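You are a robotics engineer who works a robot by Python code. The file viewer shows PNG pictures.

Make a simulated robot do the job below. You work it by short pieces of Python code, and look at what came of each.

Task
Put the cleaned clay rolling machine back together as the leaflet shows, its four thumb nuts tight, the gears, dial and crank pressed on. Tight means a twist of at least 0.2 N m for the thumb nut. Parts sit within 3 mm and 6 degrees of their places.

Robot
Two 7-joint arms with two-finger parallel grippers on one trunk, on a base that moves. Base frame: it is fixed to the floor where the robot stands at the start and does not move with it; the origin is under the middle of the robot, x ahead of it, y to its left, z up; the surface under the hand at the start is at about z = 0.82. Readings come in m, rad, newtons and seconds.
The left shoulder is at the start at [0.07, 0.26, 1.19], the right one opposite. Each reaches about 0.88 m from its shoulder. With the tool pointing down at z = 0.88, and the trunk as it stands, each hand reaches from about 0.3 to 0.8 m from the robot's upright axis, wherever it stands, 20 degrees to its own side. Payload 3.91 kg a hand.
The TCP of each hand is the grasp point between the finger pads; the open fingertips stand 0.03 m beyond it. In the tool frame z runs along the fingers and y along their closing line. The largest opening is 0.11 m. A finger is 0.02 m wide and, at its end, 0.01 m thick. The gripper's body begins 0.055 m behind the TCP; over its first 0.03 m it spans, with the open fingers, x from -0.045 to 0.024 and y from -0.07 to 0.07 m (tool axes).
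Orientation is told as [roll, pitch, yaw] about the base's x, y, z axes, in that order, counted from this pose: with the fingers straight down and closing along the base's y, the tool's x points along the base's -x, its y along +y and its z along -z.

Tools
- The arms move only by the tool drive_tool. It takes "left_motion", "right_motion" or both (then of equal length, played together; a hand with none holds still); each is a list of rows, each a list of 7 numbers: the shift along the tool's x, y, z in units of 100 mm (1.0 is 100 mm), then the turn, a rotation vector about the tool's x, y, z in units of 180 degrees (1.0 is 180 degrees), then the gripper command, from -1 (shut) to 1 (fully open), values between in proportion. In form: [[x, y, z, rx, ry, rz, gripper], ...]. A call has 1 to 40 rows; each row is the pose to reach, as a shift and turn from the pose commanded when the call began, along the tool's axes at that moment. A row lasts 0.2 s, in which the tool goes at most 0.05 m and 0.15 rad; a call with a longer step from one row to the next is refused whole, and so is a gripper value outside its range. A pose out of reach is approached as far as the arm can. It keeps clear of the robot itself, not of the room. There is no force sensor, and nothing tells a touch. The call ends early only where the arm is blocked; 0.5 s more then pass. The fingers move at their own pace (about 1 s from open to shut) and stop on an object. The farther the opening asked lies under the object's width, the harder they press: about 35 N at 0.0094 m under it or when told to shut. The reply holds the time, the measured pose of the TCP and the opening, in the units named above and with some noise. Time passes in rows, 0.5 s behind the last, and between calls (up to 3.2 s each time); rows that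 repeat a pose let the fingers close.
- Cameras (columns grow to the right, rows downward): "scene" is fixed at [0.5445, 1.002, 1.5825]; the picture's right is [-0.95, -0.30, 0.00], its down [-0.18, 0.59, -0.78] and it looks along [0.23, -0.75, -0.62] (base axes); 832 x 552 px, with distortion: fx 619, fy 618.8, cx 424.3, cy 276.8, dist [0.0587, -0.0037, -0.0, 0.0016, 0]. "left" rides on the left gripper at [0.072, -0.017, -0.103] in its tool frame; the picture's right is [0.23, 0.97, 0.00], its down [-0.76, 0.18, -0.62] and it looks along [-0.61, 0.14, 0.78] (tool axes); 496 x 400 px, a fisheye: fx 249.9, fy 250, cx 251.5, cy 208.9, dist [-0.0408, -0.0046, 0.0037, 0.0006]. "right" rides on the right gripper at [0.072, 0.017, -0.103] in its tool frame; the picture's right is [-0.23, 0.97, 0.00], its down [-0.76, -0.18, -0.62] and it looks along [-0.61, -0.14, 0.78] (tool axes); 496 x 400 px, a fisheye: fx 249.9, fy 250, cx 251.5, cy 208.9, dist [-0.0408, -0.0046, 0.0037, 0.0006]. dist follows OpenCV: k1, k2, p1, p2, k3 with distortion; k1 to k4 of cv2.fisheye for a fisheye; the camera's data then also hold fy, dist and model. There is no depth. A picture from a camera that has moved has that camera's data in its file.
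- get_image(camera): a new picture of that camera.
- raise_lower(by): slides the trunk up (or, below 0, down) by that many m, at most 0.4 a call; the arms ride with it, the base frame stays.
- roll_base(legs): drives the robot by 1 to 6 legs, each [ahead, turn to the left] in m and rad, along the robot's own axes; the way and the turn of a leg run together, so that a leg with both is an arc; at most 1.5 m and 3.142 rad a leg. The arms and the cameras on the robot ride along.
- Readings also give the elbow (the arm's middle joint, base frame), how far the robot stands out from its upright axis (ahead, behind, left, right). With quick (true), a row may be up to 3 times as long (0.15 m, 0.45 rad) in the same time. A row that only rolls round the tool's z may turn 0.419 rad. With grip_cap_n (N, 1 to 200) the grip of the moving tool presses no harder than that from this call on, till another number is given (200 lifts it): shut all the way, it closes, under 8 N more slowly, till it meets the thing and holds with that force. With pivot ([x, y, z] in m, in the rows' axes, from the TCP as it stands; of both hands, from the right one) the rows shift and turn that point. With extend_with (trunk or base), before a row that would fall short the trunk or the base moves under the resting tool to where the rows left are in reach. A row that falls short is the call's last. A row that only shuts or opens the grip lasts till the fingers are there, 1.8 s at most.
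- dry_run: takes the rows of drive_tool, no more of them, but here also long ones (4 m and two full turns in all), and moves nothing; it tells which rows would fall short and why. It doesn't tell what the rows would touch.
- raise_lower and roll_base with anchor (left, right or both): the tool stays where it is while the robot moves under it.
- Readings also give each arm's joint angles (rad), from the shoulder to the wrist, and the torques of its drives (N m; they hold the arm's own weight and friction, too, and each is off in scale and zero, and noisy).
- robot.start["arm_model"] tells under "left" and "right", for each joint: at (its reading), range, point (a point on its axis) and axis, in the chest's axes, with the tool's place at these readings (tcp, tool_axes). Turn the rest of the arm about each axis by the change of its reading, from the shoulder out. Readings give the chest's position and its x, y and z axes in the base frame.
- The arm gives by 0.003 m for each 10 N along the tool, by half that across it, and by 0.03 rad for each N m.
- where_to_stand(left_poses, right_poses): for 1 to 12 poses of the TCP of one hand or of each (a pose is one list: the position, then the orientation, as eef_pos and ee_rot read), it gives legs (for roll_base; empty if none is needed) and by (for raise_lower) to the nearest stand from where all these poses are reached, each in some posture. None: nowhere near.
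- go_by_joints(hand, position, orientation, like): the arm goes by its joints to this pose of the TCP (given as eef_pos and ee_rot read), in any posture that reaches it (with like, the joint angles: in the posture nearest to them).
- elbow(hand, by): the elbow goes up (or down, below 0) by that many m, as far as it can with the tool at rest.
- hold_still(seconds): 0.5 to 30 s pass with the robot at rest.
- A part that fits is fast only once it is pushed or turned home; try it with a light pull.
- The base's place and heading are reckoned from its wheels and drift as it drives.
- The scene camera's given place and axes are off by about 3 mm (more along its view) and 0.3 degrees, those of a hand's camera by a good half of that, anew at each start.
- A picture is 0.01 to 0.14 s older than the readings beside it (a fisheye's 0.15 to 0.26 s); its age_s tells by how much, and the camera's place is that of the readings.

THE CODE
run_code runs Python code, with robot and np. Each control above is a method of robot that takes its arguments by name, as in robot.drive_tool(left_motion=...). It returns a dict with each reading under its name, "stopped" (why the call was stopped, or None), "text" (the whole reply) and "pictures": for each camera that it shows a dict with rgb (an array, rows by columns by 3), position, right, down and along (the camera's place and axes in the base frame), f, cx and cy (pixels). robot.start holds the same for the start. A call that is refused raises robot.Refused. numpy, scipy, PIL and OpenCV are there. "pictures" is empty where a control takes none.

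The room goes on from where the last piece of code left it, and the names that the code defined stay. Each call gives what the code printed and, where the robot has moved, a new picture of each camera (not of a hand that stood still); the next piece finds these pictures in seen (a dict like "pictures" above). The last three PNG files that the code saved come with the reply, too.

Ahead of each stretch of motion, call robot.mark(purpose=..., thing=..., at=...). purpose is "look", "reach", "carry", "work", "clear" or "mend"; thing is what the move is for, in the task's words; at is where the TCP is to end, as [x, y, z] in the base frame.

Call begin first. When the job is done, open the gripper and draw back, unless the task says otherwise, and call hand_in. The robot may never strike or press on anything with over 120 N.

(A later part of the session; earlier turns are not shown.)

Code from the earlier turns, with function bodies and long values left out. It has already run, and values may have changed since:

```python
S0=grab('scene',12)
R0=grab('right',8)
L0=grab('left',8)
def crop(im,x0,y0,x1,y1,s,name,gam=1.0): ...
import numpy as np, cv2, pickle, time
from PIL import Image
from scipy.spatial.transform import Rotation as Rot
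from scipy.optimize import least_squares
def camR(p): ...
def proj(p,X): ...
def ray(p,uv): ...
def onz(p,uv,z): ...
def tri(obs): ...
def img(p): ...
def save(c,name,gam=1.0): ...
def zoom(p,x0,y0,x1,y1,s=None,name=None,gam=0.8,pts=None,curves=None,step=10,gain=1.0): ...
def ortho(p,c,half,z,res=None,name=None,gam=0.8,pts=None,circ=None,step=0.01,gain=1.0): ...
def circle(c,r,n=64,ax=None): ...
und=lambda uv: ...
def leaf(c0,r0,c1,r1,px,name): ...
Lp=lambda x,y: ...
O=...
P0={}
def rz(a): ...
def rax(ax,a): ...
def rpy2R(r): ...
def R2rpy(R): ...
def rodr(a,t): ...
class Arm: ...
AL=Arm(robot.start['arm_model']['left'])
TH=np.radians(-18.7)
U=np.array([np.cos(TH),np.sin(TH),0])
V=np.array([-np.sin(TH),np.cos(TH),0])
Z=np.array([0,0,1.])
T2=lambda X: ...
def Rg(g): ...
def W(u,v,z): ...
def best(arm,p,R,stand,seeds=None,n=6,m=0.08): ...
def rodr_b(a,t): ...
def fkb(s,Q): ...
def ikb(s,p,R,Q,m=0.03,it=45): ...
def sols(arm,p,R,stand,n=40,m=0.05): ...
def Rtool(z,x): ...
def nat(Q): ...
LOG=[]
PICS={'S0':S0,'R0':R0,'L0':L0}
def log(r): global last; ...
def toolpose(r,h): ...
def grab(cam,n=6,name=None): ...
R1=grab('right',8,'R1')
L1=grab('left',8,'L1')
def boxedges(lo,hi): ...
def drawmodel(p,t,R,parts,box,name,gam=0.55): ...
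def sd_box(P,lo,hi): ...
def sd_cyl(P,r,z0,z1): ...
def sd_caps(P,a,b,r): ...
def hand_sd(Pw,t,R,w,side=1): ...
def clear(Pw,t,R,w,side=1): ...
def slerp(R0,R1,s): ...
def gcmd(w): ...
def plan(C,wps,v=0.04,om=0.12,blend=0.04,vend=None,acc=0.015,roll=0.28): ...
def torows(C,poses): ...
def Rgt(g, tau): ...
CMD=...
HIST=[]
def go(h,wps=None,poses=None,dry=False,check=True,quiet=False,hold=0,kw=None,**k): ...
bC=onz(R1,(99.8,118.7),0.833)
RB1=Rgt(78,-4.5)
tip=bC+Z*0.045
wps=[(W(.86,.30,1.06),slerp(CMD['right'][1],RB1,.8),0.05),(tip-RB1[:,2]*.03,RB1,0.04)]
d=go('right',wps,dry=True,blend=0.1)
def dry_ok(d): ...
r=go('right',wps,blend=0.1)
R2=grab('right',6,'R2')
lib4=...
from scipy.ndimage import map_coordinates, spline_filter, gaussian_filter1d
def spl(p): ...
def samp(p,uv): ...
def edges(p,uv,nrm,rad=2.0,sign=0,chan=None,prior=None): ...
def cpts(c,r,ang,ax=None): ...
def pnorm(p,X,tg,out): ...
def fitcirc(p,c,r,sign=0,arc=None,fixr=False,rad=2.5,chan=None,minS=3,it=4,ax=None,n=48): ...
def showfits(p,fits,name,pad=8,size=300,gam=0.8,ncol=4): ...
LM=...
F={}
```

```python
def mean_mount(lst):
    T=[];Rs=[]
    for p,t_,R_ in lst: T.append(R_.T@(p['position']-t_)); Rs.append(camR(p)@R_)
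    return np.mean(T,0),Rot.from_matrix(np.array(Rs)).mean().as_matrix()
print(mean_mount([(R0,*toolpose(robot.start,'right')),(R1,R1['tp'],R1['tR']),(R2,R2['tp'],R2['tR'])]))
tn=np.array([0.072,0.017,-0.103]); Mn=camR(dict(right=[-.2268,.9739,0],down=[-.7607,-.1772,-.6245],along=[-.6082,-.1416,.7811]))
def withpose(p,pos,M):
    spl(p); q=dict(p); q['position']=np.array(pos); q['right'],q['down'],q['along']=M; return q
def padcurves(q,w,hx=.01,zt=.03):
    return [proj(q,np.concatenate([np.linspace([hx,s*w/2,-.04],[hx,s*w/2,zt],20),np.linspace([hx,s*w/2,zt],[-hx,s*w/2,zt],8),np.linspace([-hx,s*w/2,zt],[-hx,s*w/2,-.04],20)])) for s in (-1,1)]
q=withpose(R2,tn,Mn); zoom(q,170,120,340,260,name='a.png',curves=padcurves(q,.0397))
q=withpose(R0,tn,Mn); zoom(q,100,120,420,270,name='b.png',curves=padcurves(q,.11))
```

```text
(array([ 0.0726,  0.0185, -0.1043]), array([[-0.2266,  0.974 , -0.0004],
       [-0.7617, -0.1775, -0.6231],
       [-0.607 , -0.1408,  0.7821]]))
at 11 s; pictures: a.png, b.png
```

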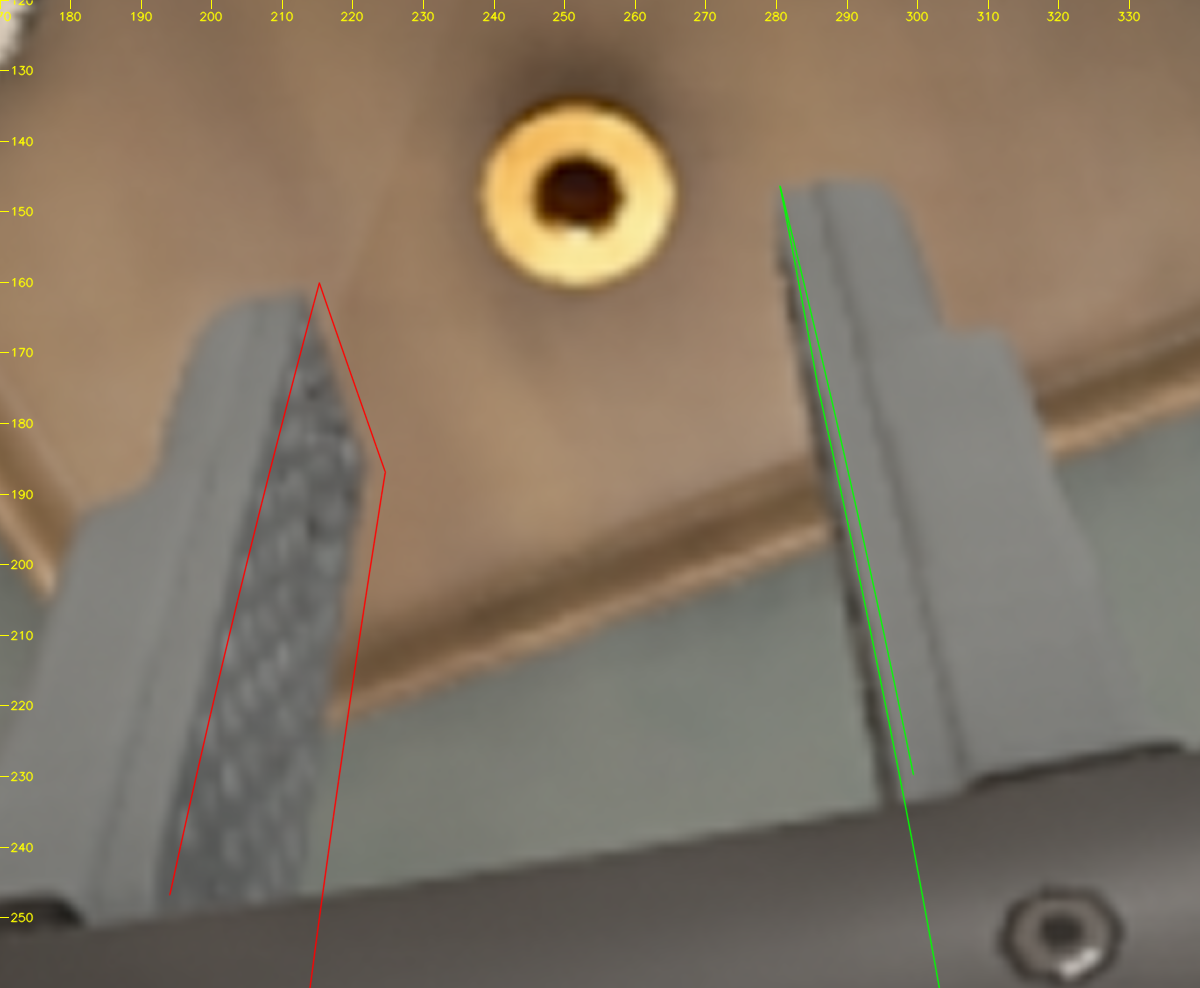

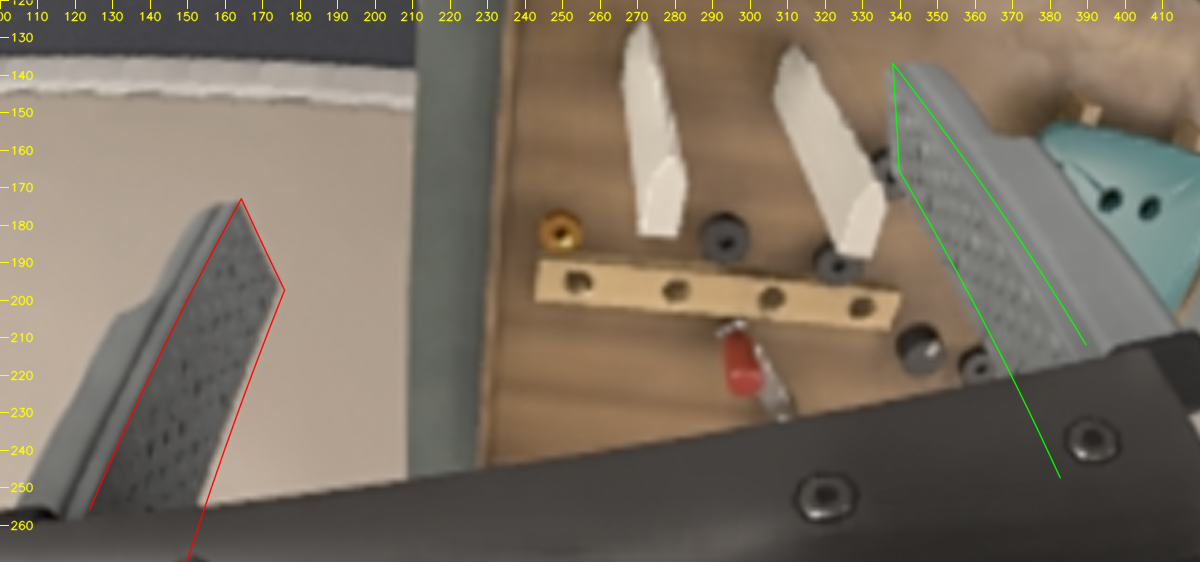

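```python
def finger_pts(w,hx,zt):
    out=[]
    def seg(a,b,o,n): 
        a=np.array(a);b=np.array(b); X=np.linspace(a,b,n); out.append((X,np.tile((b-a)/np.linalg.norm(b-a),(n,1)),np.tile(np.array(o,float),(n,1))))
    for s in (-1,1):
        y=s*w/2
        seg([-hx,y,-0.008],[-hx,y,zt-.003],[0,-s,0],12)
        seg([hx,y+s*.0012,zt],[hx,y+s*.005,zt],[0,0,1],5)
        if s<0 or w>0.06:
            seg([hx-.002,y,zt],[-hx+.002,y,zt],[0,0,1],8)
            seg([hx,y,-0.03],[hx,y,zt-.004],[0,-s,0],12)
    return [np.concatenate(z) for z in zip(*out)]
FING=[(R0,.11),(R1,.11),(R2,.04)]
x=np.zeros(9+len(FING))
def unpack(x): return tn+x[:3]*1e-3, Mn@Rot.from_rotvec(x[3:6]*1e-3).as_matrix(), .0097+x[6]*1e-3,.03+x[7]*1e-3
for it in range(4):
    t_,M_,hx,zt=unpack(x); D=[]
    for i,(p,w) in enumerate(FING):
        q=withpose(p,t_,M_); uv,n_=pnorm(q,*finger_pts(w+(x[8]+x[9+i])*1e-3,hx,zt)); off,S=edges(q,uv,n_,3 if it<1 else 1.5); D.append((uv+off[:,None]*n_,n_,S>4))
    def f(x):
        t_,M_,hx,zt=unpack(x); o=[]
        for i,(p,w) in enumerate(FING):
            E,n_,ok=D[i]; o.append(((proj(withpose(p,t_,M_),finger_pts(w+(x[8]+x[9+i])*1e-3,hx,zt)[0])-E)*n_).sum(1)[ok]/0.4)
        return np.r_[np.concatenate(o),x[:3]/1.5,x[3:6]/2.5,x[6]/.4,x[7]/.2,x[8]/.4,x[9:]/.15]
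    s=least_squares(f,x,loss='soft_l1'); x=s.x
print(np.round(x,2),np.round(np.sqrt(np.diag(np.linalg.inv(s.jac.T@s.jac))),2),np.median(np.abs(s.fun))*.4)
tc,Mc,hx,zt=unpack(x); print(tc,hx,zt)
q=withpose(R2,tc,Mc); zoom(q,170,120,340,260,name='a.png',curves=padcurves(q,.04+(x[8]+x[11])*1e-3,hx,zt))
f=fitcirc(R2,onz(R2,(252,147.5),.8365),.01,-1); print(T2(f['c']),f['r'],f['rms'])
```

```text
[ 1.39  0.35 -2.69  1.87 -0.49  8.26  0.17  0.02  1.43  0.02 -0.11  0.24] [0.46 0.25 0.83 1.24 1.73 1.16 0.07 0.2  0.6  0.13 0.14 0.36] 0.1708561230669542
[ 0.0734  0.0173 -0.1057] 0.00987499875053913 0.030023451135271703
[0.877  0.2532 0.8365] 0.010051880662805468 0.08540944181949589
at 11 s; pictures: a.png
```

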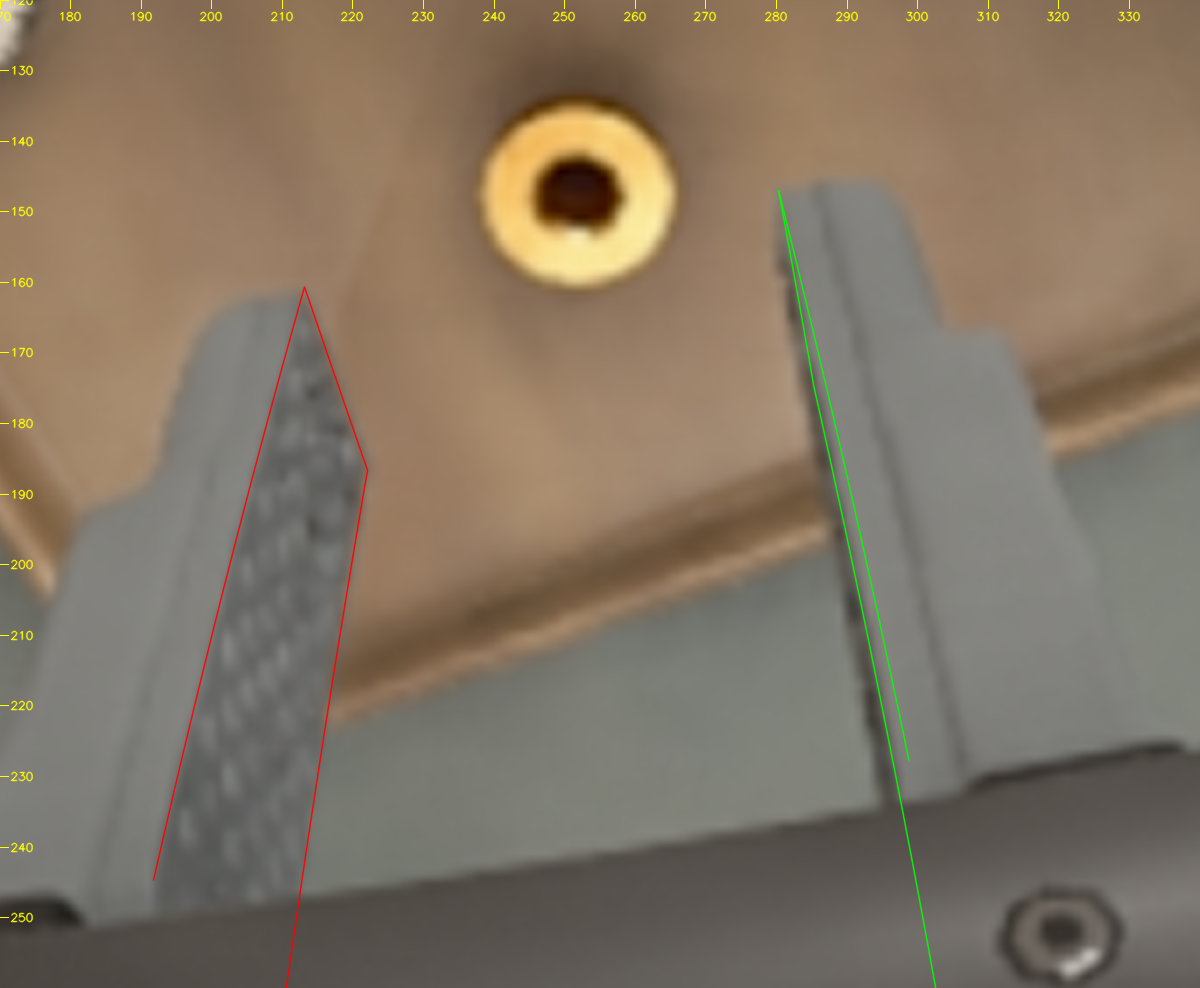

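```python
lib5=r'''
from scipy.sparse import lil_matrix
def given_mount(cam):
    return mean_mount([(p,p['tp'],p['tR']) for p in PICS.values() if p.get('cam')==cam])
def toolprior(p):
    tg,Mg=given_mount(p['cam']); R2_=camR(p).T@Mg; t2=p['position']-R2_@tg
    return (t2+p['tp'])/2, slerp(p['tR'],R2_,.5)
def rv(x): return Rot.from_rotvec(x).as_matrix()
def campose(p,t,R,mount=None):
    tc_,Mc_=mount or MOUNT[p['cam']]; q=withpose(p,t+R@tc_,Mc_@R.T); q['T']=(t,R); return q
def BA(verbose=True,extra=None):
    global MOUNT,LMK,CAL
    names=sorted({o[0] for o in OBS}); lms=sorted({o[1] for o in OBS})
    pri={n:toolprior(PICS[n]) for n in names if PICS[n]['cam']!='scene'}
    G={c:given_mount(c) for c in ('right','left')}
    ix={}; k=0
    for key,n in [('right',6),('left',6),('scene',6),('odo',3)]+[(n,6) for n in pri]+[(('L',l),3) for l in lms]: ix[key]=slice(k,k+n); k+=n
    L0_={l:np.array(LMK[l]) for l in lms}
    byp={n:[o for o in OBS if o[0]==n] for n in names}
    def build(x):
        mo={c:(G[c][0]+x[ix[c]][:3]*1e-3,G[c][1]@rv(x[ix[c]][3:]*1e-3)) for c in G}
        o=x[ix['odo']]; Ro=rz(o[2]*1e-3); to=np.array([o[0],o[1],0])*1e-3; c0=np.array([.8,0,0]); cams={}
        for n in names:
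            p=PICS[n]
            if p['cam']=='scene':
                d=x[ix['scene']]; cams[n]=withpose(p,Ro@(p['position']+d[:3]*1e-3-c0)+c0+to,camR(p)@rv(d[3:]*1e-3)@Ro.T)
            else:
                d=x[ix[n]]; t=pri[n][0]+d[:3]*1e-3; R=rv(d[3:]*1e-3)@pri[n][1]
                if p.get('pre'): t=Ro@(t-c0)+c0+to; R=Ro@R
                cams[n]=campose(p,t,R,mo[p['cam']])
        return mo,cams,{l:L0_[l]+x[ix['L',l]]*1e-3 for l in lms}
    def res(x,split=False):
        mo,cams,L=build(x); o=[]
        for n in names:
            ob=byp[n]; e=(proj(cams[n],np.array([L[b[1]] for b in ob]))-np.array([b[2] for b in ob]))
            o.append(e if split else (e/np.array([b[3] for b in ob])[:,None]).ravel())
        if split: return o
        o=[np.concatenate(o)]; o[0]=np.sign(o[0])*np.sqrt(2*4*(np.sqrt(1+o[0]**2/4)-1))
        for c in G: o.append(x[ix[c]]/[1.5,1.5,1.5,2.5,2.5,2.5])
        o.append(x[ix['scene']]/[4,4,4,5,5,5]); o.append(x[ix['odo']]/[15,15,15])
        for n in pri: o.append(x[ix[n]]/[.5,.5,.5,1.2,1.2,1.2])
        for l in lms: o.append(x[ix['L',l]]/50)
        if extra: o.append(extra(mo,cams,L))
        return np.concatenate(o)
    s=least_squares(res,np.zeros(k),method='lm' if k<0 else 'trf',max_nfev=25); x=s.x
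    MOUNT,CAL,L=build(x); LMK.update(L); sd=np.sqrt(np.diag(np.linalg.inv(s.jac.T@s.jac)))
    if verbose:
        print('cost',2*s.cost,'dof',len(s.fun)-k)
        for key in ('right','left','scene','odo'): print(key,np.round(x[ix[key]],2),'+-',np.round(sd[ix[key]],2))
        for n,e in zip(names,res(x,True)):
            print(n,'rms',np.round(np.sqrt((e**2).mean()),2),np.round(x[ix[n]],1) if n in ix else '',[(b[1],np.round(ee,1).tolist()) for b,ee in zip(byp[n],e) if np.linalg.norm(ee)>3*b[3]])
        if verbose>1:
            for l in lms: print(l,np.round(T2(L[l])*1000,1),np.round(sd[ix['L',l]],1))
    return x,ix,sd
'''
open('lib5.py','w').write(lib5); exec(lib5)
S0['cam']='scene'
for p,h in ((R0,'right'),(L0,'left')): p['cam']=h; p['tp'],p['tR']=toolpose(robot.start,h); p['pre']=True
OBS=[]; LMK={}
nm={id(S0):'S0',id(R0):'R0',id(L0):'L0'}
ren={'tp h1':'h1','tp h2':'h2','tp c1':'c1','tp c2':'c2','tp c3':'c3','tp c4':'c4'}
for k,v in O.items():
    if k in('scr top','dial'): continue
    kk=ren.get(k,k); LMK[kk]=P0[k]
    for p,uv in v: OBS.append((nm[id(p)],kk,np.array(uv,float),0.5))
for (k,n),f in F.items():
    OBS.append((n,k,f['uv'],0.25 if k[0] in 'ch' else 0.35)); LMK.setdefault(k,f['c'])
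OBS+=[('S0','bushD',np.array((419,195.7)),.5),('S0','gearW',np.array((396.6,211.5)),.4)]
for n,a_,b_,c_ in [('NRt',(350,205),(158,164),(459,271)),('NRf',(355.3,271),(188.8,118.5),(434.5,228.3)),('NLt',(307.3,231.3),(256.5,182),(478.7,268.3)),('NLf',(316.3,300),(255,130.5),(455.7,230)),('FLt',(277,217.5),(241.8,229.5),(463,286)),('FRf',(328,257.7),(183.8,158),None)]:
    LMK[n]=tri([(S0,a_),(R1,b_)])[0]
    OBS+=[('S0',n,np.array(a_,float),.7),('R1',n,np.array(b_,float),.7)]+([('R0',n,np.array(c_,float),.7)] if c_ else [])
F2={}
for k,a_,b_ in [('hR',(318.7,269.2),(207.3,156)),('hL',(308.3,276.3),(223.5,159))]:
    for n,p,uv in (('S0',S0,a_),('R1',R1,b_)):
        f=fitcirc(p,onz(p,uv,.835),.0072,1,rad=1.5); f['p']=p; F2[k,n]=f; OBS.append((n,k,f['uv'],.25)); LMK[k]=f['c']
for k,n,p,uv,z,r_ in [('c2','R1',R1,(57.5,35),.85,.0033),('c3','R1',R1,(55.6,73.4),.85,.0033),('bushA','R2',R2,(474.5,84.5),.8365,.0045),('nut2','R1',R1,(32,79),.836,.003)]:
    f=fitcirc(p,onz(p,uv,z),r_,1,rad=1.5); f['p']=p; F2[k,n]=f; OBS.append((n,k,f['uv'],.4))
showfits(None,F2,'a.png')
t=time.time(); x,ix,sd=BA(2); print(time.time()-t); print(MOUNT['right'])
zoom(R2,450,60,496,106,name='b.png'); zoom(S0,478,256,506,284,name='c.png')
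```

```text
cost 32.91673794790102 dof 210
right [ 0.11  0.22  0.69 -0.77  1.73  1.52] +- [0.93 0.95 1.21 1.57 1.76 1.76]
left [ 0.47  1.31 -0.58  0.68  0.28  2.47] +- [1.09 1.19 1.23 2.02 2.02 1.91]
scene [ 4.73 -4.89 -0.6   0.96 -1.89  4.54] +- [2.59 2.85 2.61 2.12 2.38 1.99]
odo [-5.29  3.27  2.86] +- [1.34 1.29 2.67]
L0 rms 0.23 [-0.1  0.1  0.1  0.1 -0.1  0.5] []
R0 rms 0.18 [-0.  -0.1 -0.  -0.6 -0.   0.2] []
R1 rms 0.13 [ 0.1  0.1  0.1  0.4 -0.4  0.1] []
R2 rms 0.06 [-0.1 -0.1 -0.1 -0.   0.1  0.1] []
S0 rms 0.18  []
FLt [936.5 529.  985.7] [1.7 1.2 2.1]
FRf [935.  421.4 833.8] [2.1 2.3 3.6]
NLf [862.  531.5 835.7] [1.5 1.3 2.4]
NLt [862.8 530.8 987.6] [1.5 1.1 2. ]
NRf [860.4 423.7 836.2] [1.4 1.4 2.3]
NRt [861.8 422.8 986. ] [1.3 1.3 2. ]
bushA [648.4 260.4 835.4] [1.2 1.1 1.5]
bushB [785.8 -77.  833.6] [1.8 1.8 2.2]
bushC [876.7 253.1 835.1] [0.9 0.9 1.6]
bushD [929.9 118.3 833.1] [1.1 1.7 2.4]
c1 [707.9 263.5 850.1] [1.1 1.  1.4]
c2 [708.6 155.1 849.5] [1.2 1.6 2. ]
c3 [782.2 155.5 849.9] [1.2 1.7 2.1]
c4 [782.  263.3 849.9] [1.  0.9 1.5]
crank hub [895.7  62.9 840.6] [2.1 3.4 3. ]
crank knob [843.5  21.4 864.1] [1.6 1.5 1.9]
gearB [637.5 -11.9 830.3] [1.5 1.7 2. ]
gearW [933.8 198.1 829.7] [1.  1.1 1.8]
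h1 [720.2 195.5 849.6] [1.1 1.  1.5]
h2 [720.1 223.4 849.5] [1.1 1.  1.4]
hL [923.4 490.2 835.7] [1.2 1.  2.1]
hR [922.5 462.  835.6] [1.2 1.1 2.1]
nut1 [782.6   3.4 833.3] [1.6 1.6 2. ]
nut2 [789.3  64.  834. ] [1.3 1.4 1.8]
nut3 [733.9  78.3 834.8] [1.6 2.8 2.9]
nut4 [847.9 171.4 834.3] [1.  1.  1.7]
rollL sh [585.2 249.4 958.1] [1.3 1.3 1.5]
rollL tip [585.8 249.4 999.8] [1.3 1.3 1.5]
rollS sh [585.8 169.2 957.8] [1.3 1.4 1.5]
rollS tip [585.6 169.6 983.3] [1.3 1.4 1.4]
sp1 [586.8 -66.1 949.1] [1.6 1.8 2. ]
sp2 [586.5 -16.  949.5] [1.5 1.7 1.7]
sp3 [586.3  34.2 949.7] [1.4 1.6 1.6]
sp4 [585.9  84.1 950. ] [1.4 1.5 1.5]
0.825904369354248
(array([ 0.0727,  0.0187, -0.1036]), array([[-0.2251,  0.9743, -0.0001],
       [-0.7609, -0.1758, -0.6246],
       [-0.6085, -0.1405,  0.781 ]]))
at 11 s; pictures: a.png, b.png, c.png
```

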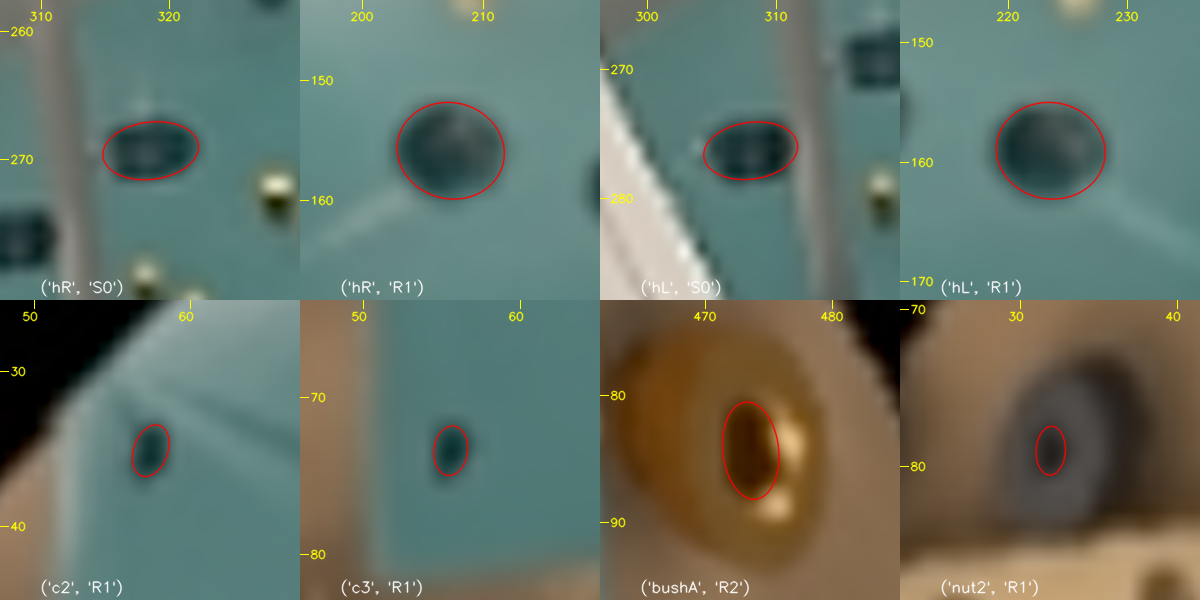

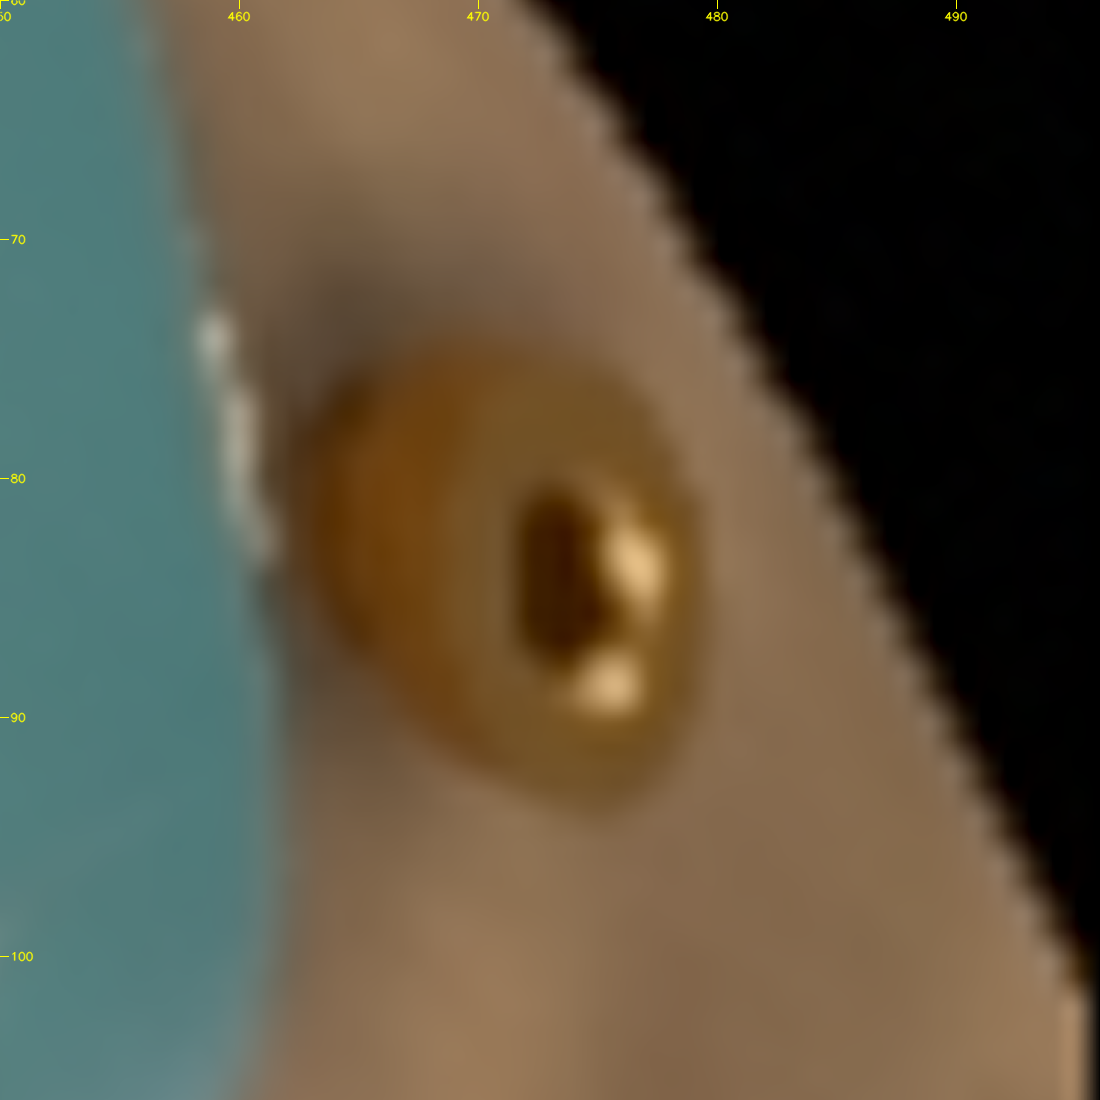

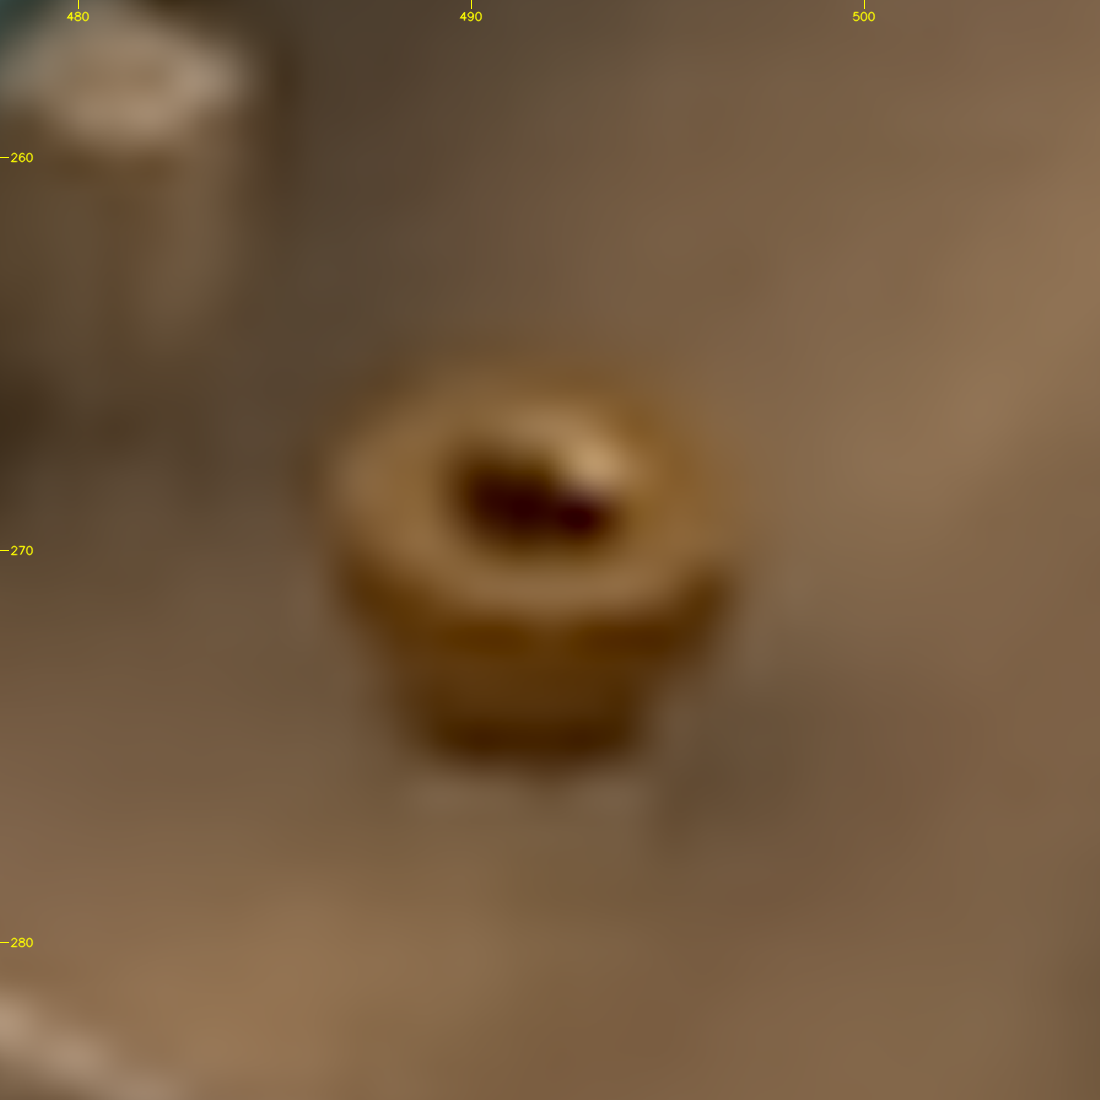

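```python
FD=[(p,w+(1.0)*1e-3,D[i]) for i,(p,w) in enumerate(FING)]
def finger_extra(mo,cams,L):
    t_,M_=mo['right']; o=[]; J=[]
    for p,w,(E,n_,ok) in FD:
        q=withpose(p,t_,M_); r0=((proj(q,finger_pts(w,.00987,.03)[0])-E)*n_).sum(1)[ok]; r1=((proj(q,finger_pts(w+1e-3,.00987,.03)[0])-E)*n_).sum(1)[ok]
        o.append(r0); J.append(r1-r0)
    o=np.concatenate(o)/1.2; J=np.concatenate(J)/1.2
    dw=-(J@o+1.0/.49)/(J@J+1/.49); finger_extra.dw=dw+1
    e=o+J*dw
    return np.r_[np.sign(e)*np.sqrt(2*(np.sqrt(1+e**2)-1)),(dw+1)/.7]
x,ix,sd=BA(1,finger_extra); print(MOUNT['right'],finger_extra.dw)
for k in ('bushC','bushD','gearW','hR','hL','NRt','NLt','FLt','c4'): print(k,T2(LMK[k]))
STAND=(float(np.array([.3285,.4495,0])@U),float(np.array([.3285,.4495,0])@V),np.degrees(.1135-TH),1.19); print(STAND)
az=np.radians(-10); zl=U*np.cos(az)+V*np.sin(az)
for nm_,R_,tp_ in [('top',Rtool(zl,Z),W(.73,.515,.915)),('top10',Rtool(zl-Z*.17,Z),W(.73,.515,.91))]:
  for cz in (1.19,1.32,1.42):
    Q=sols(AL,tp_,R_,STAND[:3]+(cz,),100); print(nm_,cz,len(Q))
    if len(Q):
        Q=Q[np.argsort(Q[:,2])]; Q=Q[np.linspace(0,len(Q)-1,5).astype(int)]
        el=fkb(AL,Q)[3][:,3]@rz(.1135).T+W(STAND[0],STAND[1],cz)
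        print(np.round(np.c_[Q,el@U,el@V,el[:,2]],2))
```

```text
cost 56.47349958345043 dof 406
right [ 0.64 -0.47 -0.79 -1.09  2.06  3.33] +- [0.3  0.24 0.5  1.36 1.6  1.4 ]
left [ 0.93  1.18 -1.23 -0.12  0.46  2.69] +- [0.96 1.14 1.13 1.96 1.97 1.88]
scene [ 3.69 -5.57 -0.42  1.56 -1.42  4.28] +- [2.51 2.61 2.52 2.08 2.29 1.94]
odo [-4.36  2.7   3.73] +- [1.19 1.13 2.61]
L0 rms 0.24 [-0.1  0.1  0.1 -0.1 -0.1  0.6] []
R0 rms 0.17 [ 0.  -0.  -0.  -0.4 -0.  -0.1] []
R1 rms 0.13 [ 0.2  0.1  0.   0.5 -0.5  0.1] []
R2 rms 0.06 [-0.2 -0.1 -0.1 -0.1  0.1  0.1] []
S0 rms 0.18  []
(array([ 0.0732,  0.018 , -0.1051]), array([[-0.2233,  0.9747,  0.0002],
       [-0.761 , -0.1743, -0.6249],
       [-0.6091, -0.1397,  0.7807]])) 1.1792329843611964
bushC [0.8771 0.2526 0.8367]
bushD [0.9305 0.118  0.8349]
gearW [0.9343 0.1977 0.8313]
hR [0.9225 0.4615 0.8374]
hL [0.9233 0.4898 0.8375]
NRt [0.8618 0.4223 0.9876]
NLt [0.8626 0.5303 0.9891]
FLt [0.9362 0.5286 0.9874]
c4 [0.7825 0.2627 0.8514]
(0.167043036971309, 0.5310923872542346, np.float64(25.203070974734842), 1.19)
top 1.19 54
[[ 1.15 -0.35 -2.3   1.29  1.07 -1.05 -2.05  0.46  0.79  1.03]
 [ 1.15 -0.35 -2.3   1.29  1.07 -1.05 -2.05  0.46  0.79  1.03]
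 [ 0.97 -0.28 -2.04  1.3   1.05 -0.84 -2.33  0.43  0.8   0.98]
 [ 0.61 -0.25 -1.53  1.35  0.83 -0.5  -2.78  0.36  0.77  0.9 ]
 [ 0.47 -0.27 -1.33  1.37  0.71 -0.39 -2.95  0.33  0.75  0.88]]
top 1.32 42
[[ 0.61 -0.35 -1.89  0.77  0.93 -0.34 -2.26  0.36  0.73  1.03]
 [ 0.61 -0.35 -1.89  0.77  0.93 -0.34 -2.26  0.36  0.73  1.03]
 [ 0.47 -0.34 -1.52  0.83  0.79 -0.09 -2.57  0.33  0.72  1.01]
 [ 0.37 -0.35 -1.28  0.89  0.65  0.04 -2.79  0.31  0.71  1.  ]
 [ 0.37 -0.35 -1.28  0.89  0.65  0.04 -2.79  0.31  0.71  1.  ]]
top 1.42 0
top10 1.19 48
[[ 1.36 -0.35 -2.29  1.45  0.5  -1.22 -1.47  0.49  0.8   1.1 ]
 [ 1.36 -0.35 -2.29  1.45  0.5  -1.22 -1.47  0.49  0.8   1.1 ]
 [ 1.19 -0.29 -2.15  1.42  0.73 -1.12 -1.9   0.47  0.82  1.04]
 [ 0.74 -0.23 -1.62  1.41  0.79 -0.79 -2.65  0.39  0.79  0.92]
 [ 0.51 -0.27 -1.33  1.43  0.68 -0.63 -2.95  0.34  0.75  0.88]]
top10 1.32 51
[[ 0.9  -0.35 -2.28  0.97  0.77 -0.85 -1.81  0.42  0.77  1.09]
 [ 0.9  -0.35 -2.28  0.97  0.77 -0.85 -1.81  0.42  0.77  1.09]
 [ 0.69 -0.29 -1.89  0.96  0.79 -0.57 -2.25  0.38  0.76  1.04]
 [ 0.37 -0.32 -1.26  1.02  0.58 -0.21 -2.85  0.31  0.72  1.  ]
 [ 0.32 -0.34 -1.15  1.04  0.52 -0.17 -2.95  0.29  0.71  0.99]]
top10 1.42 0
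at 11 s; pictures: none, as the robot has not moved
```

```python
tcl,Mcl=MOUNT['left']
def leftobs(cam,azd,pit):
    az=np.radians(azd); z_=(U*np.cos(az)+V*np.sin(az))*np.cos(np.radians(pit))-Z*np.sin(np.radians(pit)); R_=Rtool(z_,-Z); return cam-R_@tcl,R_
def armpts(arm,q,cz):
    p,R,Ps,As=arm.fk(np.array(q),True); return np.vstack([Ps[1:],p])@rz(.1135).T+W(STAND[0],STAND[1],cz)
for cam,azd,pit in [(W(.645,.535,.90),-12,14),(W(.645,.55,.90),-20,14)]:
  tp_,R_=leftobs(cam,azd,pit); print('TCP',T2(tp_),'fingertips',T2(tp_+R_@[0,.065,.03]),T2(tp_+R_@[0,-.065,.03]))
  for cz in (1.19,1.3,1.42):
    Q=sols(AL,tp_,R_,STAND[:3]+(cz,),100); print(cz,len(Q))
    if len(Q):
        Q=Q[np.argsort(Q[:,2])]; Q=Q[np.linspace(0,len(Q)-1,4).astype(int)]
        el=fkb(AL,Q)[3][:,3]@rz(.1135).T+W(STAND[0],STAND[1],cz)
        print(np.round(np.c_[Q,el@U,el@V,el[:,2]],2))
tp_,R_=leftobs(W(.645,.535,.90),-12,14)
C=CMD['left']; print(T2(C[0]))
d=go('left',[(W(.66,.60,1.08),slerp(C[1],R_,.7),.11),(tp_,R_,.11)],dry=True,blend=.12)
q=withpose(L1,tp_+R_@tcl,Mcl@R_.T)
for k in ('hR','hL','NRt','NLt','FLt','NRf','NLf'): print(k,proj(q,LMK[k]))
```

```text
TCP [0.7641 0.5248 0.9443] fingertips [0.8061 0.5823 0.9371] [0.7791 0.4551 0.9371]
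1.19 55
[[ 1.56 -0.35 -2.18  1.45 -0.06 -1.08  2.19  0.5   0.8   1.17]
 [ 1.28 -0.23 -1.94  1.45  0.27 -1.05  1.5   0.48  0.84  1.08]
 [ 0.54 -0.33 -1.13  1.43  0.47 -0.75  0.16  0.36  0.74  0.9 ]
 [ 0.5  -0.35 -1.07  1.43  0.45 -0.73  0.09  0.35  0.73  0.89]]
1.3 55
[[ 1.21 -0.35 -2.3   1.17  0.38 -0.96  1.75  0.47  0.79  1.16]
 [ 0.63 -0.26 -1.45  1.15  0.52 -0.55  0.57  0.37  0.77  1.01]
 [ 0.4  -0.35 -1.04  1.17  0.39 -0.4   0.13  0.32  0.72  0.99]
 [ 0.4  -0.35 -1.04  1.17  0.39 -0.4   0.13  0.32  0.72  0.99]]
1.42 0
TCP [0.7615 0.5233 0.9443] fingertips [0.8111 0.5744 0.9371] [0.7667 0.4522 0.9371]
1.19 52
[[ 1.63 -0.35 -2.31  1.48  0.13 -0.95  2.17  0.5   0.81  1.19]
 [ 1.   -0.13 -1.6   1.48  0.27 -0.82  1.    0.44  0.86  0.99]
 [ 0.44 -0.35 -0.89  1.48  0.14 -0.71  0.07  0.33  0.73  0.88]
 [ 0.44 -0.35 -0.89  1.48  0.14 -0.71  0.07  0.33  0.73  0.88]]
1.3 56
[[ 1.29 -0.35 -2.41  1.2   0.41 -0.84  1.84  0.48  0.8   1.18]
 [ 0.48 -0.26 -1.11  1.22  0.23 -0.42  0.3   0.33  0.76  0.99]
 [ 0.34 -0.35 -0.84  1.22  0.1  -0.38  0.02  0.31  0.72  0.98]
 [ 0.34 -0.35 -0.84  1.22  0.1  -0.38  0.02  0.31  0.72  0.98]]
1.42 0
[0.664  0.9126 1.1694]
16 rows: left hand would fall short: row 6, 7, 8, 9, 10, 11 (row 6: joint 5, 7 at its end (1 is at the shoulder); short by 0.008 m and 0.017 rad; another posture of the arm reaches the last pose; with extend_with the robot looks for a place from which the rows are in reach)
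hR [237.6935  47.6971]
hL [262.4119  52.052 ]
NRt [157.4602 176.0222]
NLt [260.0555 204.7952]
FLt [266.1815 181.2718]
NRf [185.0338  30.1301]
NLf [301.4543  46.2224]
at 11 s; pictures: scene
```

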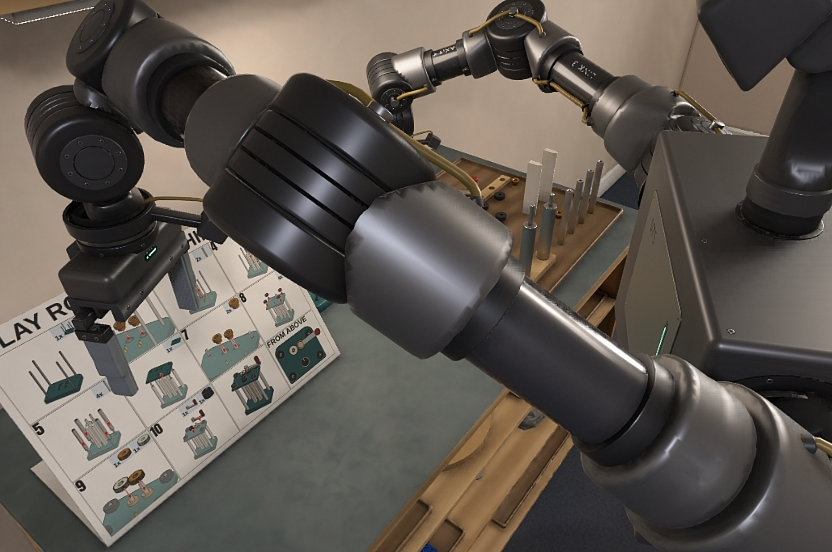

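```python
tpL,RL=leftobs(W(.635,.535,.90),-14,14)
C=CMD['left']
for nm_,wp in [('direct',[(tpL,RL,.11)]),
   ('a',[(W(.68,.62,1.08),slerp(C[1],RL,.9),.11),(tpL,RL,.11)]),
   ('b',[(W(.70,.72,1.12),slerp(C[1],RL,.8),.11),(W(.73,.55,1.04),RL,.11),(tpL,RL,.11)]),
   ('c',[(W(.66,.66,1.05),slerp(C[1],RL,.7),.11),(W(.72,.53,0.99),RL,.11),(tpL,RL,.11)])]:
    print(nm_); d=go('left',wp,dry=True,blend=.12)
```

```text
direct
15 rows: every row is in reach
a
18 rows: every row is in reach
b
19 rows: every row is in reach
c
17 rows: left hand would fall short: row 8, 9, 10 (row 8: joint 5, 7 at its end (1 is at the shoulder); short by 0.031 m and 0.122 rad; another posture of the arm reaches the last pose; with extend_with the robot looks for a place from which the rows are in reach)
at 11 s; pictures: scene
```

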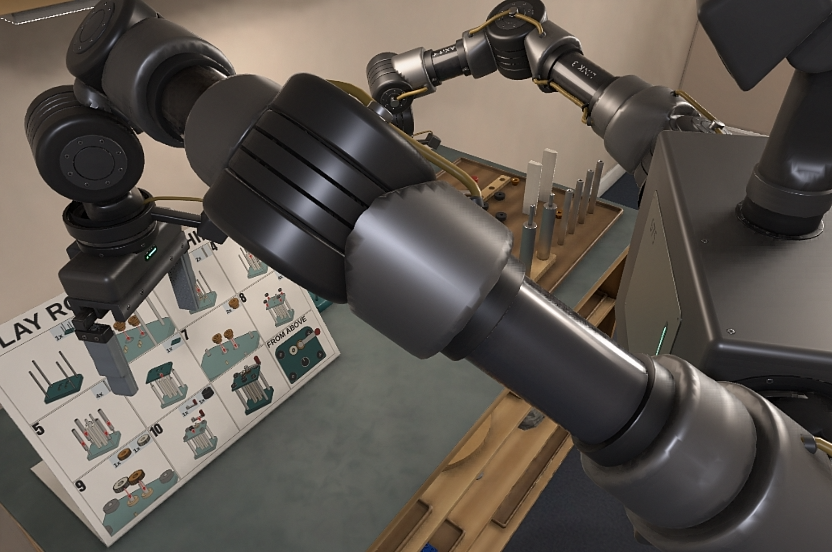

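```python
Sc=CAL['S0']; ZT=0.8205
def onplane(p,uv,n,d):
    r_=ray(p,uv); return p['position']+r_*((d-p['position']@n)/(r_@n))
A_=onz(Sc,(340,353),ZT); B_=onz(Sc,(108,546),ZT); print(T2(A_),T2(B_),T2(onz(Sc,(31,468),ZT)), T2(onz(CAL['R1'],(317.5,71),ZT)),T2(onz(CAL['R1'],(281,172),ZT)))
nl=(B_-A_)/np.linalg.norm(B_-A_); Ct=onplane(Sc,(255,194),nl,A_@nl); print('top',T2(Ct))
Dk=onz(CAL['R1'],(281,172),ZT)
def quad(a,e1,e2,st=.008): return (a+np.linspace(0,1,int(np.linalg.norm(e1)/st)+2)[:,None,None]*e1+np.linspace(0,1,int(np.linalg.norm(e2)/st)+2)[None,:,None]*e2).reshape(-1,3)
def cylpts(top,r,z0,st=.004): return np.concatenate([circle([top[0],top[1],z],r,10) for z in np.r_[np.arange(z0,top[2],st),top[2]]])
WORLD={'leaflet':np.vstack([quad(A_,B_-A_,Ct-A_),quad(Dk,B_-A_,Ct-Dk)]),'wall':quad(W(1.062,-.1,.82),V*.8,Z*.5,.015),'table':quad(W(.47,-.14,ZT),U*.6,V*1.1,.012)}
LMK['FRt']=LMK['FLt']+LMK['NRt']-LMK['NLt']
for k in ('NR','NL','FL','FR'): WORLD[k]=cylpts(LMK[k+'t'],.003,.837,.002)
for k in ('sp1','sp2','sp3','sp4'): WORLD[k]=cylpts(LMK[k],.007,.825)
for k in ('rollL','rollS'): WORLD[k]=np.vstack([cylpts(LMK[k+' sh'],.013,.83),cylpts(LMK[k+' tip'],.004,.95)])
WORLD['scr1']=cylpts(W(.698,.018,.949),.015,.825); WORLD['scr2']=cylpts(W(.698,-.045,.949),.015,.825)
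WORLD['crank']=cylpts(LMK['crank knob'],.008,.825)
WORLD['plate']=quad(W(.685,.141,.851),U*.116,V*.136,.005)
def handpts(t,R,w,side):
    P=[e for b in [((-.024,-.058,-.1),(.024,.058,-.055)),((-.01,w/2,-.06),(.01,w/2+.014,.03)),((-.01,-w/2-.014,-.06),(.01,-w/2,.03)),((-.045,-.02,-.1),(-.024,.02,-.058)),((.065,.0187*side-.015,-.128),(.095,.0187*side+.015,-.098)),((-.045,-.045,-.24),(.045,.045,-.11))] for e in boxedges(*b)]
    return np.concatenate(P)@R.T+t
def pathclear(h,poses,skip=(),held=None,lim=25):
    side=1 if h=='right' else -1; oth='left' if h=='right' else 'right'; Wd=dict(WORLD); Wd['otherhand']=handpts(*CMD[oth],-side); out={}
    ps=[CMD[h]]+list(poses); dense=[]
    for a,b in zip(ps[:-1],ps[1:]):
        for s in (.25,.5,.75,1): dense.append((a[0]+(b[0]-a[0])*s,slerp(a[1],b[1],s),max(a[2],b[2])))
    for i,(t_,R_,w) in enumerate(dense):
        for k,P in Wd.items():
            if k in skip: continue
            P=P[np.linalg.norm(P-t_,axis=1)<.28]
            if not len(P): continue
            d=hand_sd(P,t_,R_,w,side)
            if held is not None: d['held']=sd_caps((P-t_)@R_,*held)
            for part,v in d.items():
                m=v.min()*1000
                if m<lim and m<out.get(k,(1e9,))[0]: out[k]=(round(float(m),1),part,i//4)
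    return out
for nm_,wp in [('direct',[(tpL,RL,.11)]),('a',[(W(.68,.62,1.08),slerp(C[1],RL,.9),.11),(tpL,RL,.11)]),('d',[(W(.69,.60,1.0),slerp(C[1],RL,.9),.11),(tpL,RL,.11)])]:
    ps=plan(CMD['left'],wp,blend=.15); print(nm_,pathclear('left',ps,lim=70)); go('left',poses=ps,dry=True)
```

```text
[0.7469 0.596  0.8205] [0.7557 1.0172 0.8205] [0.9458 1.0132 0.8205] [0.742  0.6035 0.8205] [0.9362 0.5959 0.8205]
top [0.8982 0.5928 1.0792]
direct {'leaflet': (18.4, 'finger', 13), 'table': (56.4, 'cam', 14)}
15 rows: every row is in reach
a {'leaflet': (20.9, 'finger', 17), 'table': (56.4, 'cam', 17)}
18 rows: every row is in reach
d {'leaflet': (20.7, 'finger', 16), 'table': (56.4, 'cam', 16)}
17 rows: every row is in reach
at 11 s; pictures: scene
```

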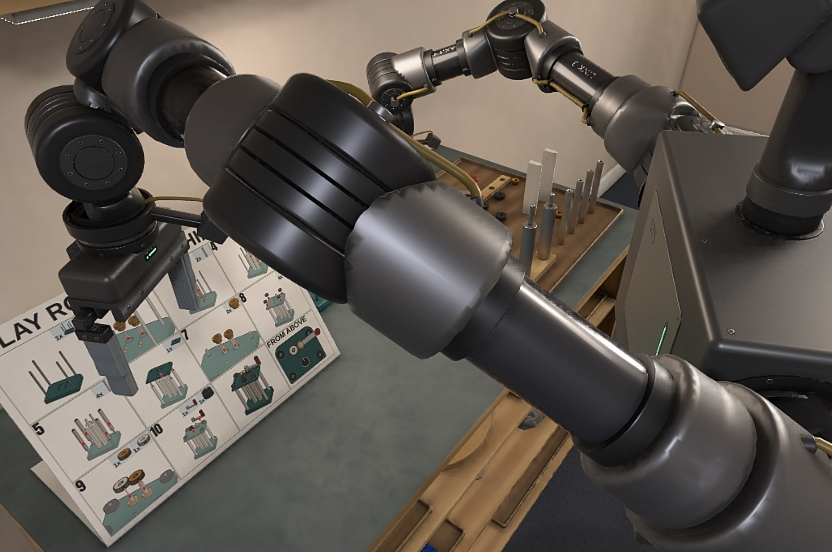

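```python
robot.mark(purpose='look',thing='base plate of the machine, from the side',at=[float(x) for x in tpL])
r=go('left',poses=ps)
print(T2(np.array(r['left_elbow'])), r['right_eef_pos'])
L2=grab('left',8,'L2'); S2=grab('scene',8,'S2')
zoom(L2,120,0,380,240,name='a.png')
```

```text
t 15.2 rows 17 stopped None TCP uvz [0.7562 0.5202 0.946 ] err mm uvz [ 2.5 -0.4  1.7] rot mrad [-0.6 -2.5  2.7] w 0.11 q [1.539, -0.333, -2.176, 1.484, 0.023, -1.075, 2.094] tq [14.3, -2.46, 11.65, 1.12, 1.94, -0.48, -0.41] chest 1.1907
[0.4956 0.8147 1.1633] [0.9124, -0.0413, 0.9071]
at 15 s; pictures: scene, left, a.png
```

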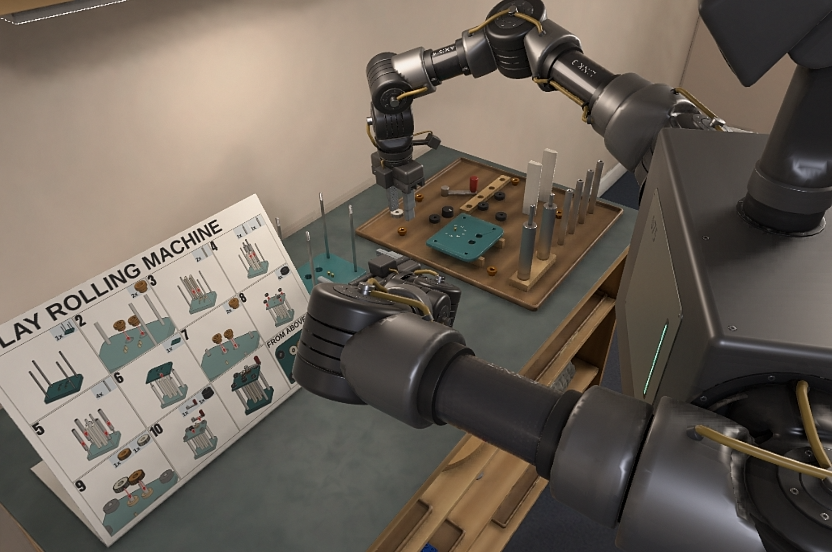

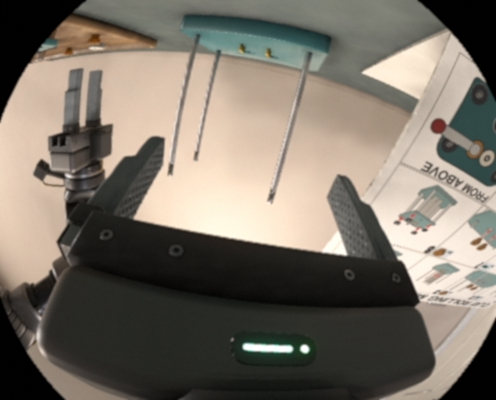

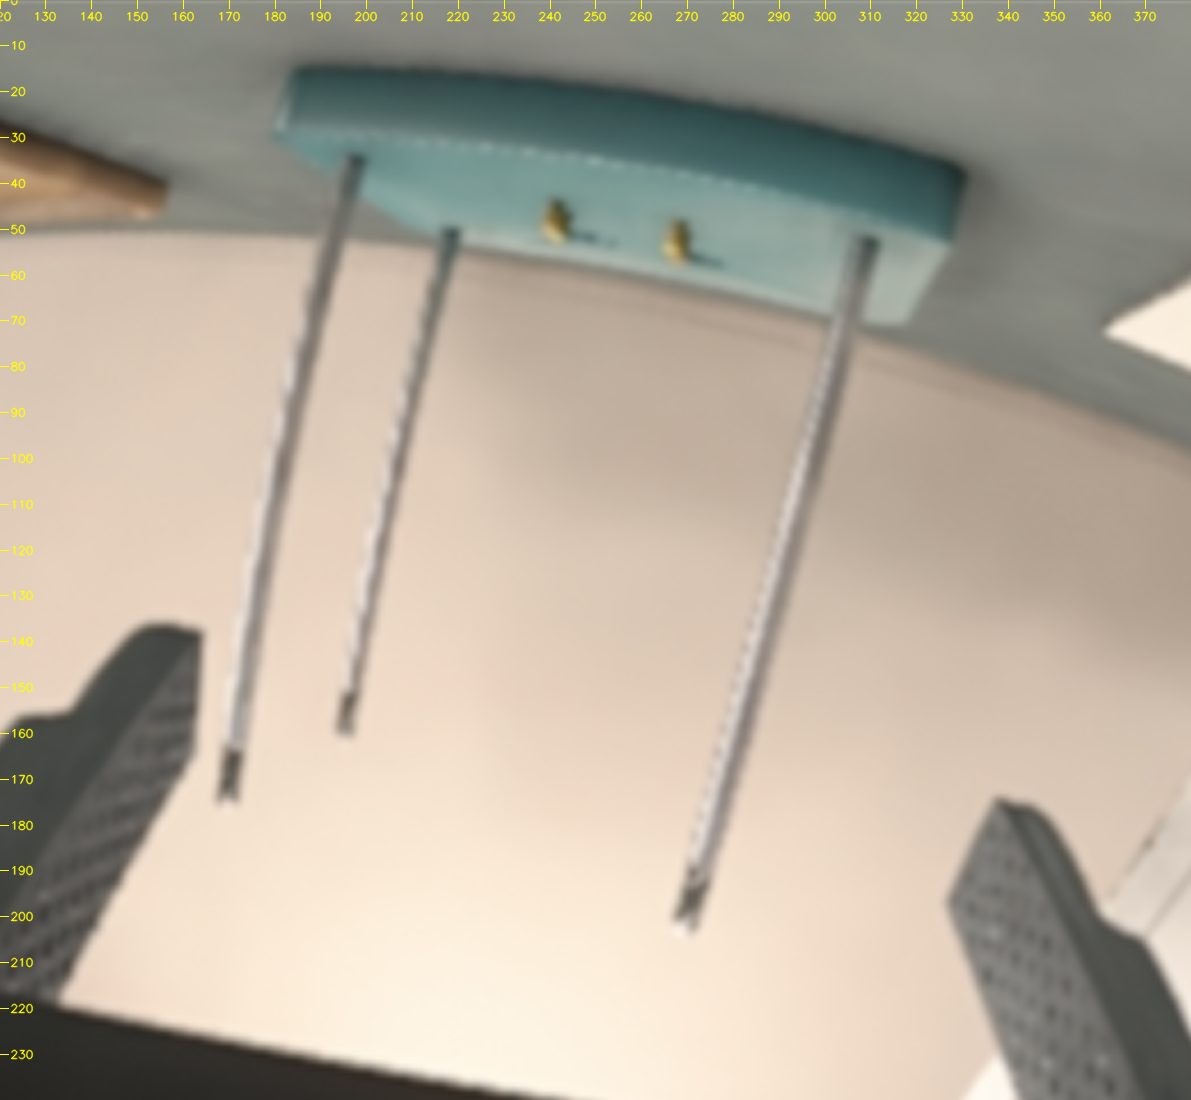

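```python
def offs(q,h='right'):
    t_,R_=q['T']; C=CMD[h]; return t_-C[0], R_@C[1].T
def cmdfor(t_,R_,off,w): return (t_-off[0],off[1].T@R_,w)
q=CAL['R2']; f=fitcirc(q,onz(q,(252,147.5),.8367),.01,-1); print(T2(f['c']),f['r'])
off=offs(q); print(off[0],Rot.from_matrix(off[1]).as_rotvec())
tip=f['c']-Z*0.0043; g=cmdfor(tip-RB1[:,2]*.03,RB1,off,0.034)
ps=plan(CMD['right'],[g],v=.02,acc=.008); print(pathclear('right',ps))
ps+=[(g[0],g[1],0.0)]
robot.mark(purpose='reach',thing='first bush',at=[float(x) for x in g[0]])
r=go('right',poses=ps,kw=dict(grip_cap_n=14))
R3=grab('right',6,'R3'); L3=grab('left',6)
zoom(R3,190,110,320,230,name='a.png'); zoom(L3,50,10,130,90,name='b.png')
```

```text
[0.8772 0.2527 0.8367] 0.010110942764087161
[ 0.0007 -0.     -0.0014] [-0.0047  0.0005  0.0029]
{'table': (12.6, 'finger', 4)}
t 17.8 rows 6 stopped None TCP uvz [0.8781 0.2541 0.8618] err mm uvz [ 1.1 -0.7 -1.9] rot mrad [-2.8  4.8 -1.6] w 0.0192 q [1.761, 0.913, -2.248, 1.265, -1.168, 0.227, 1.014] tq [19.32, -3.76, 5.51, -1.75, -0.42, 0.16, -0.04] chest 1.1911
at 18 s; pictures: scene, right, a.png, b.png
```

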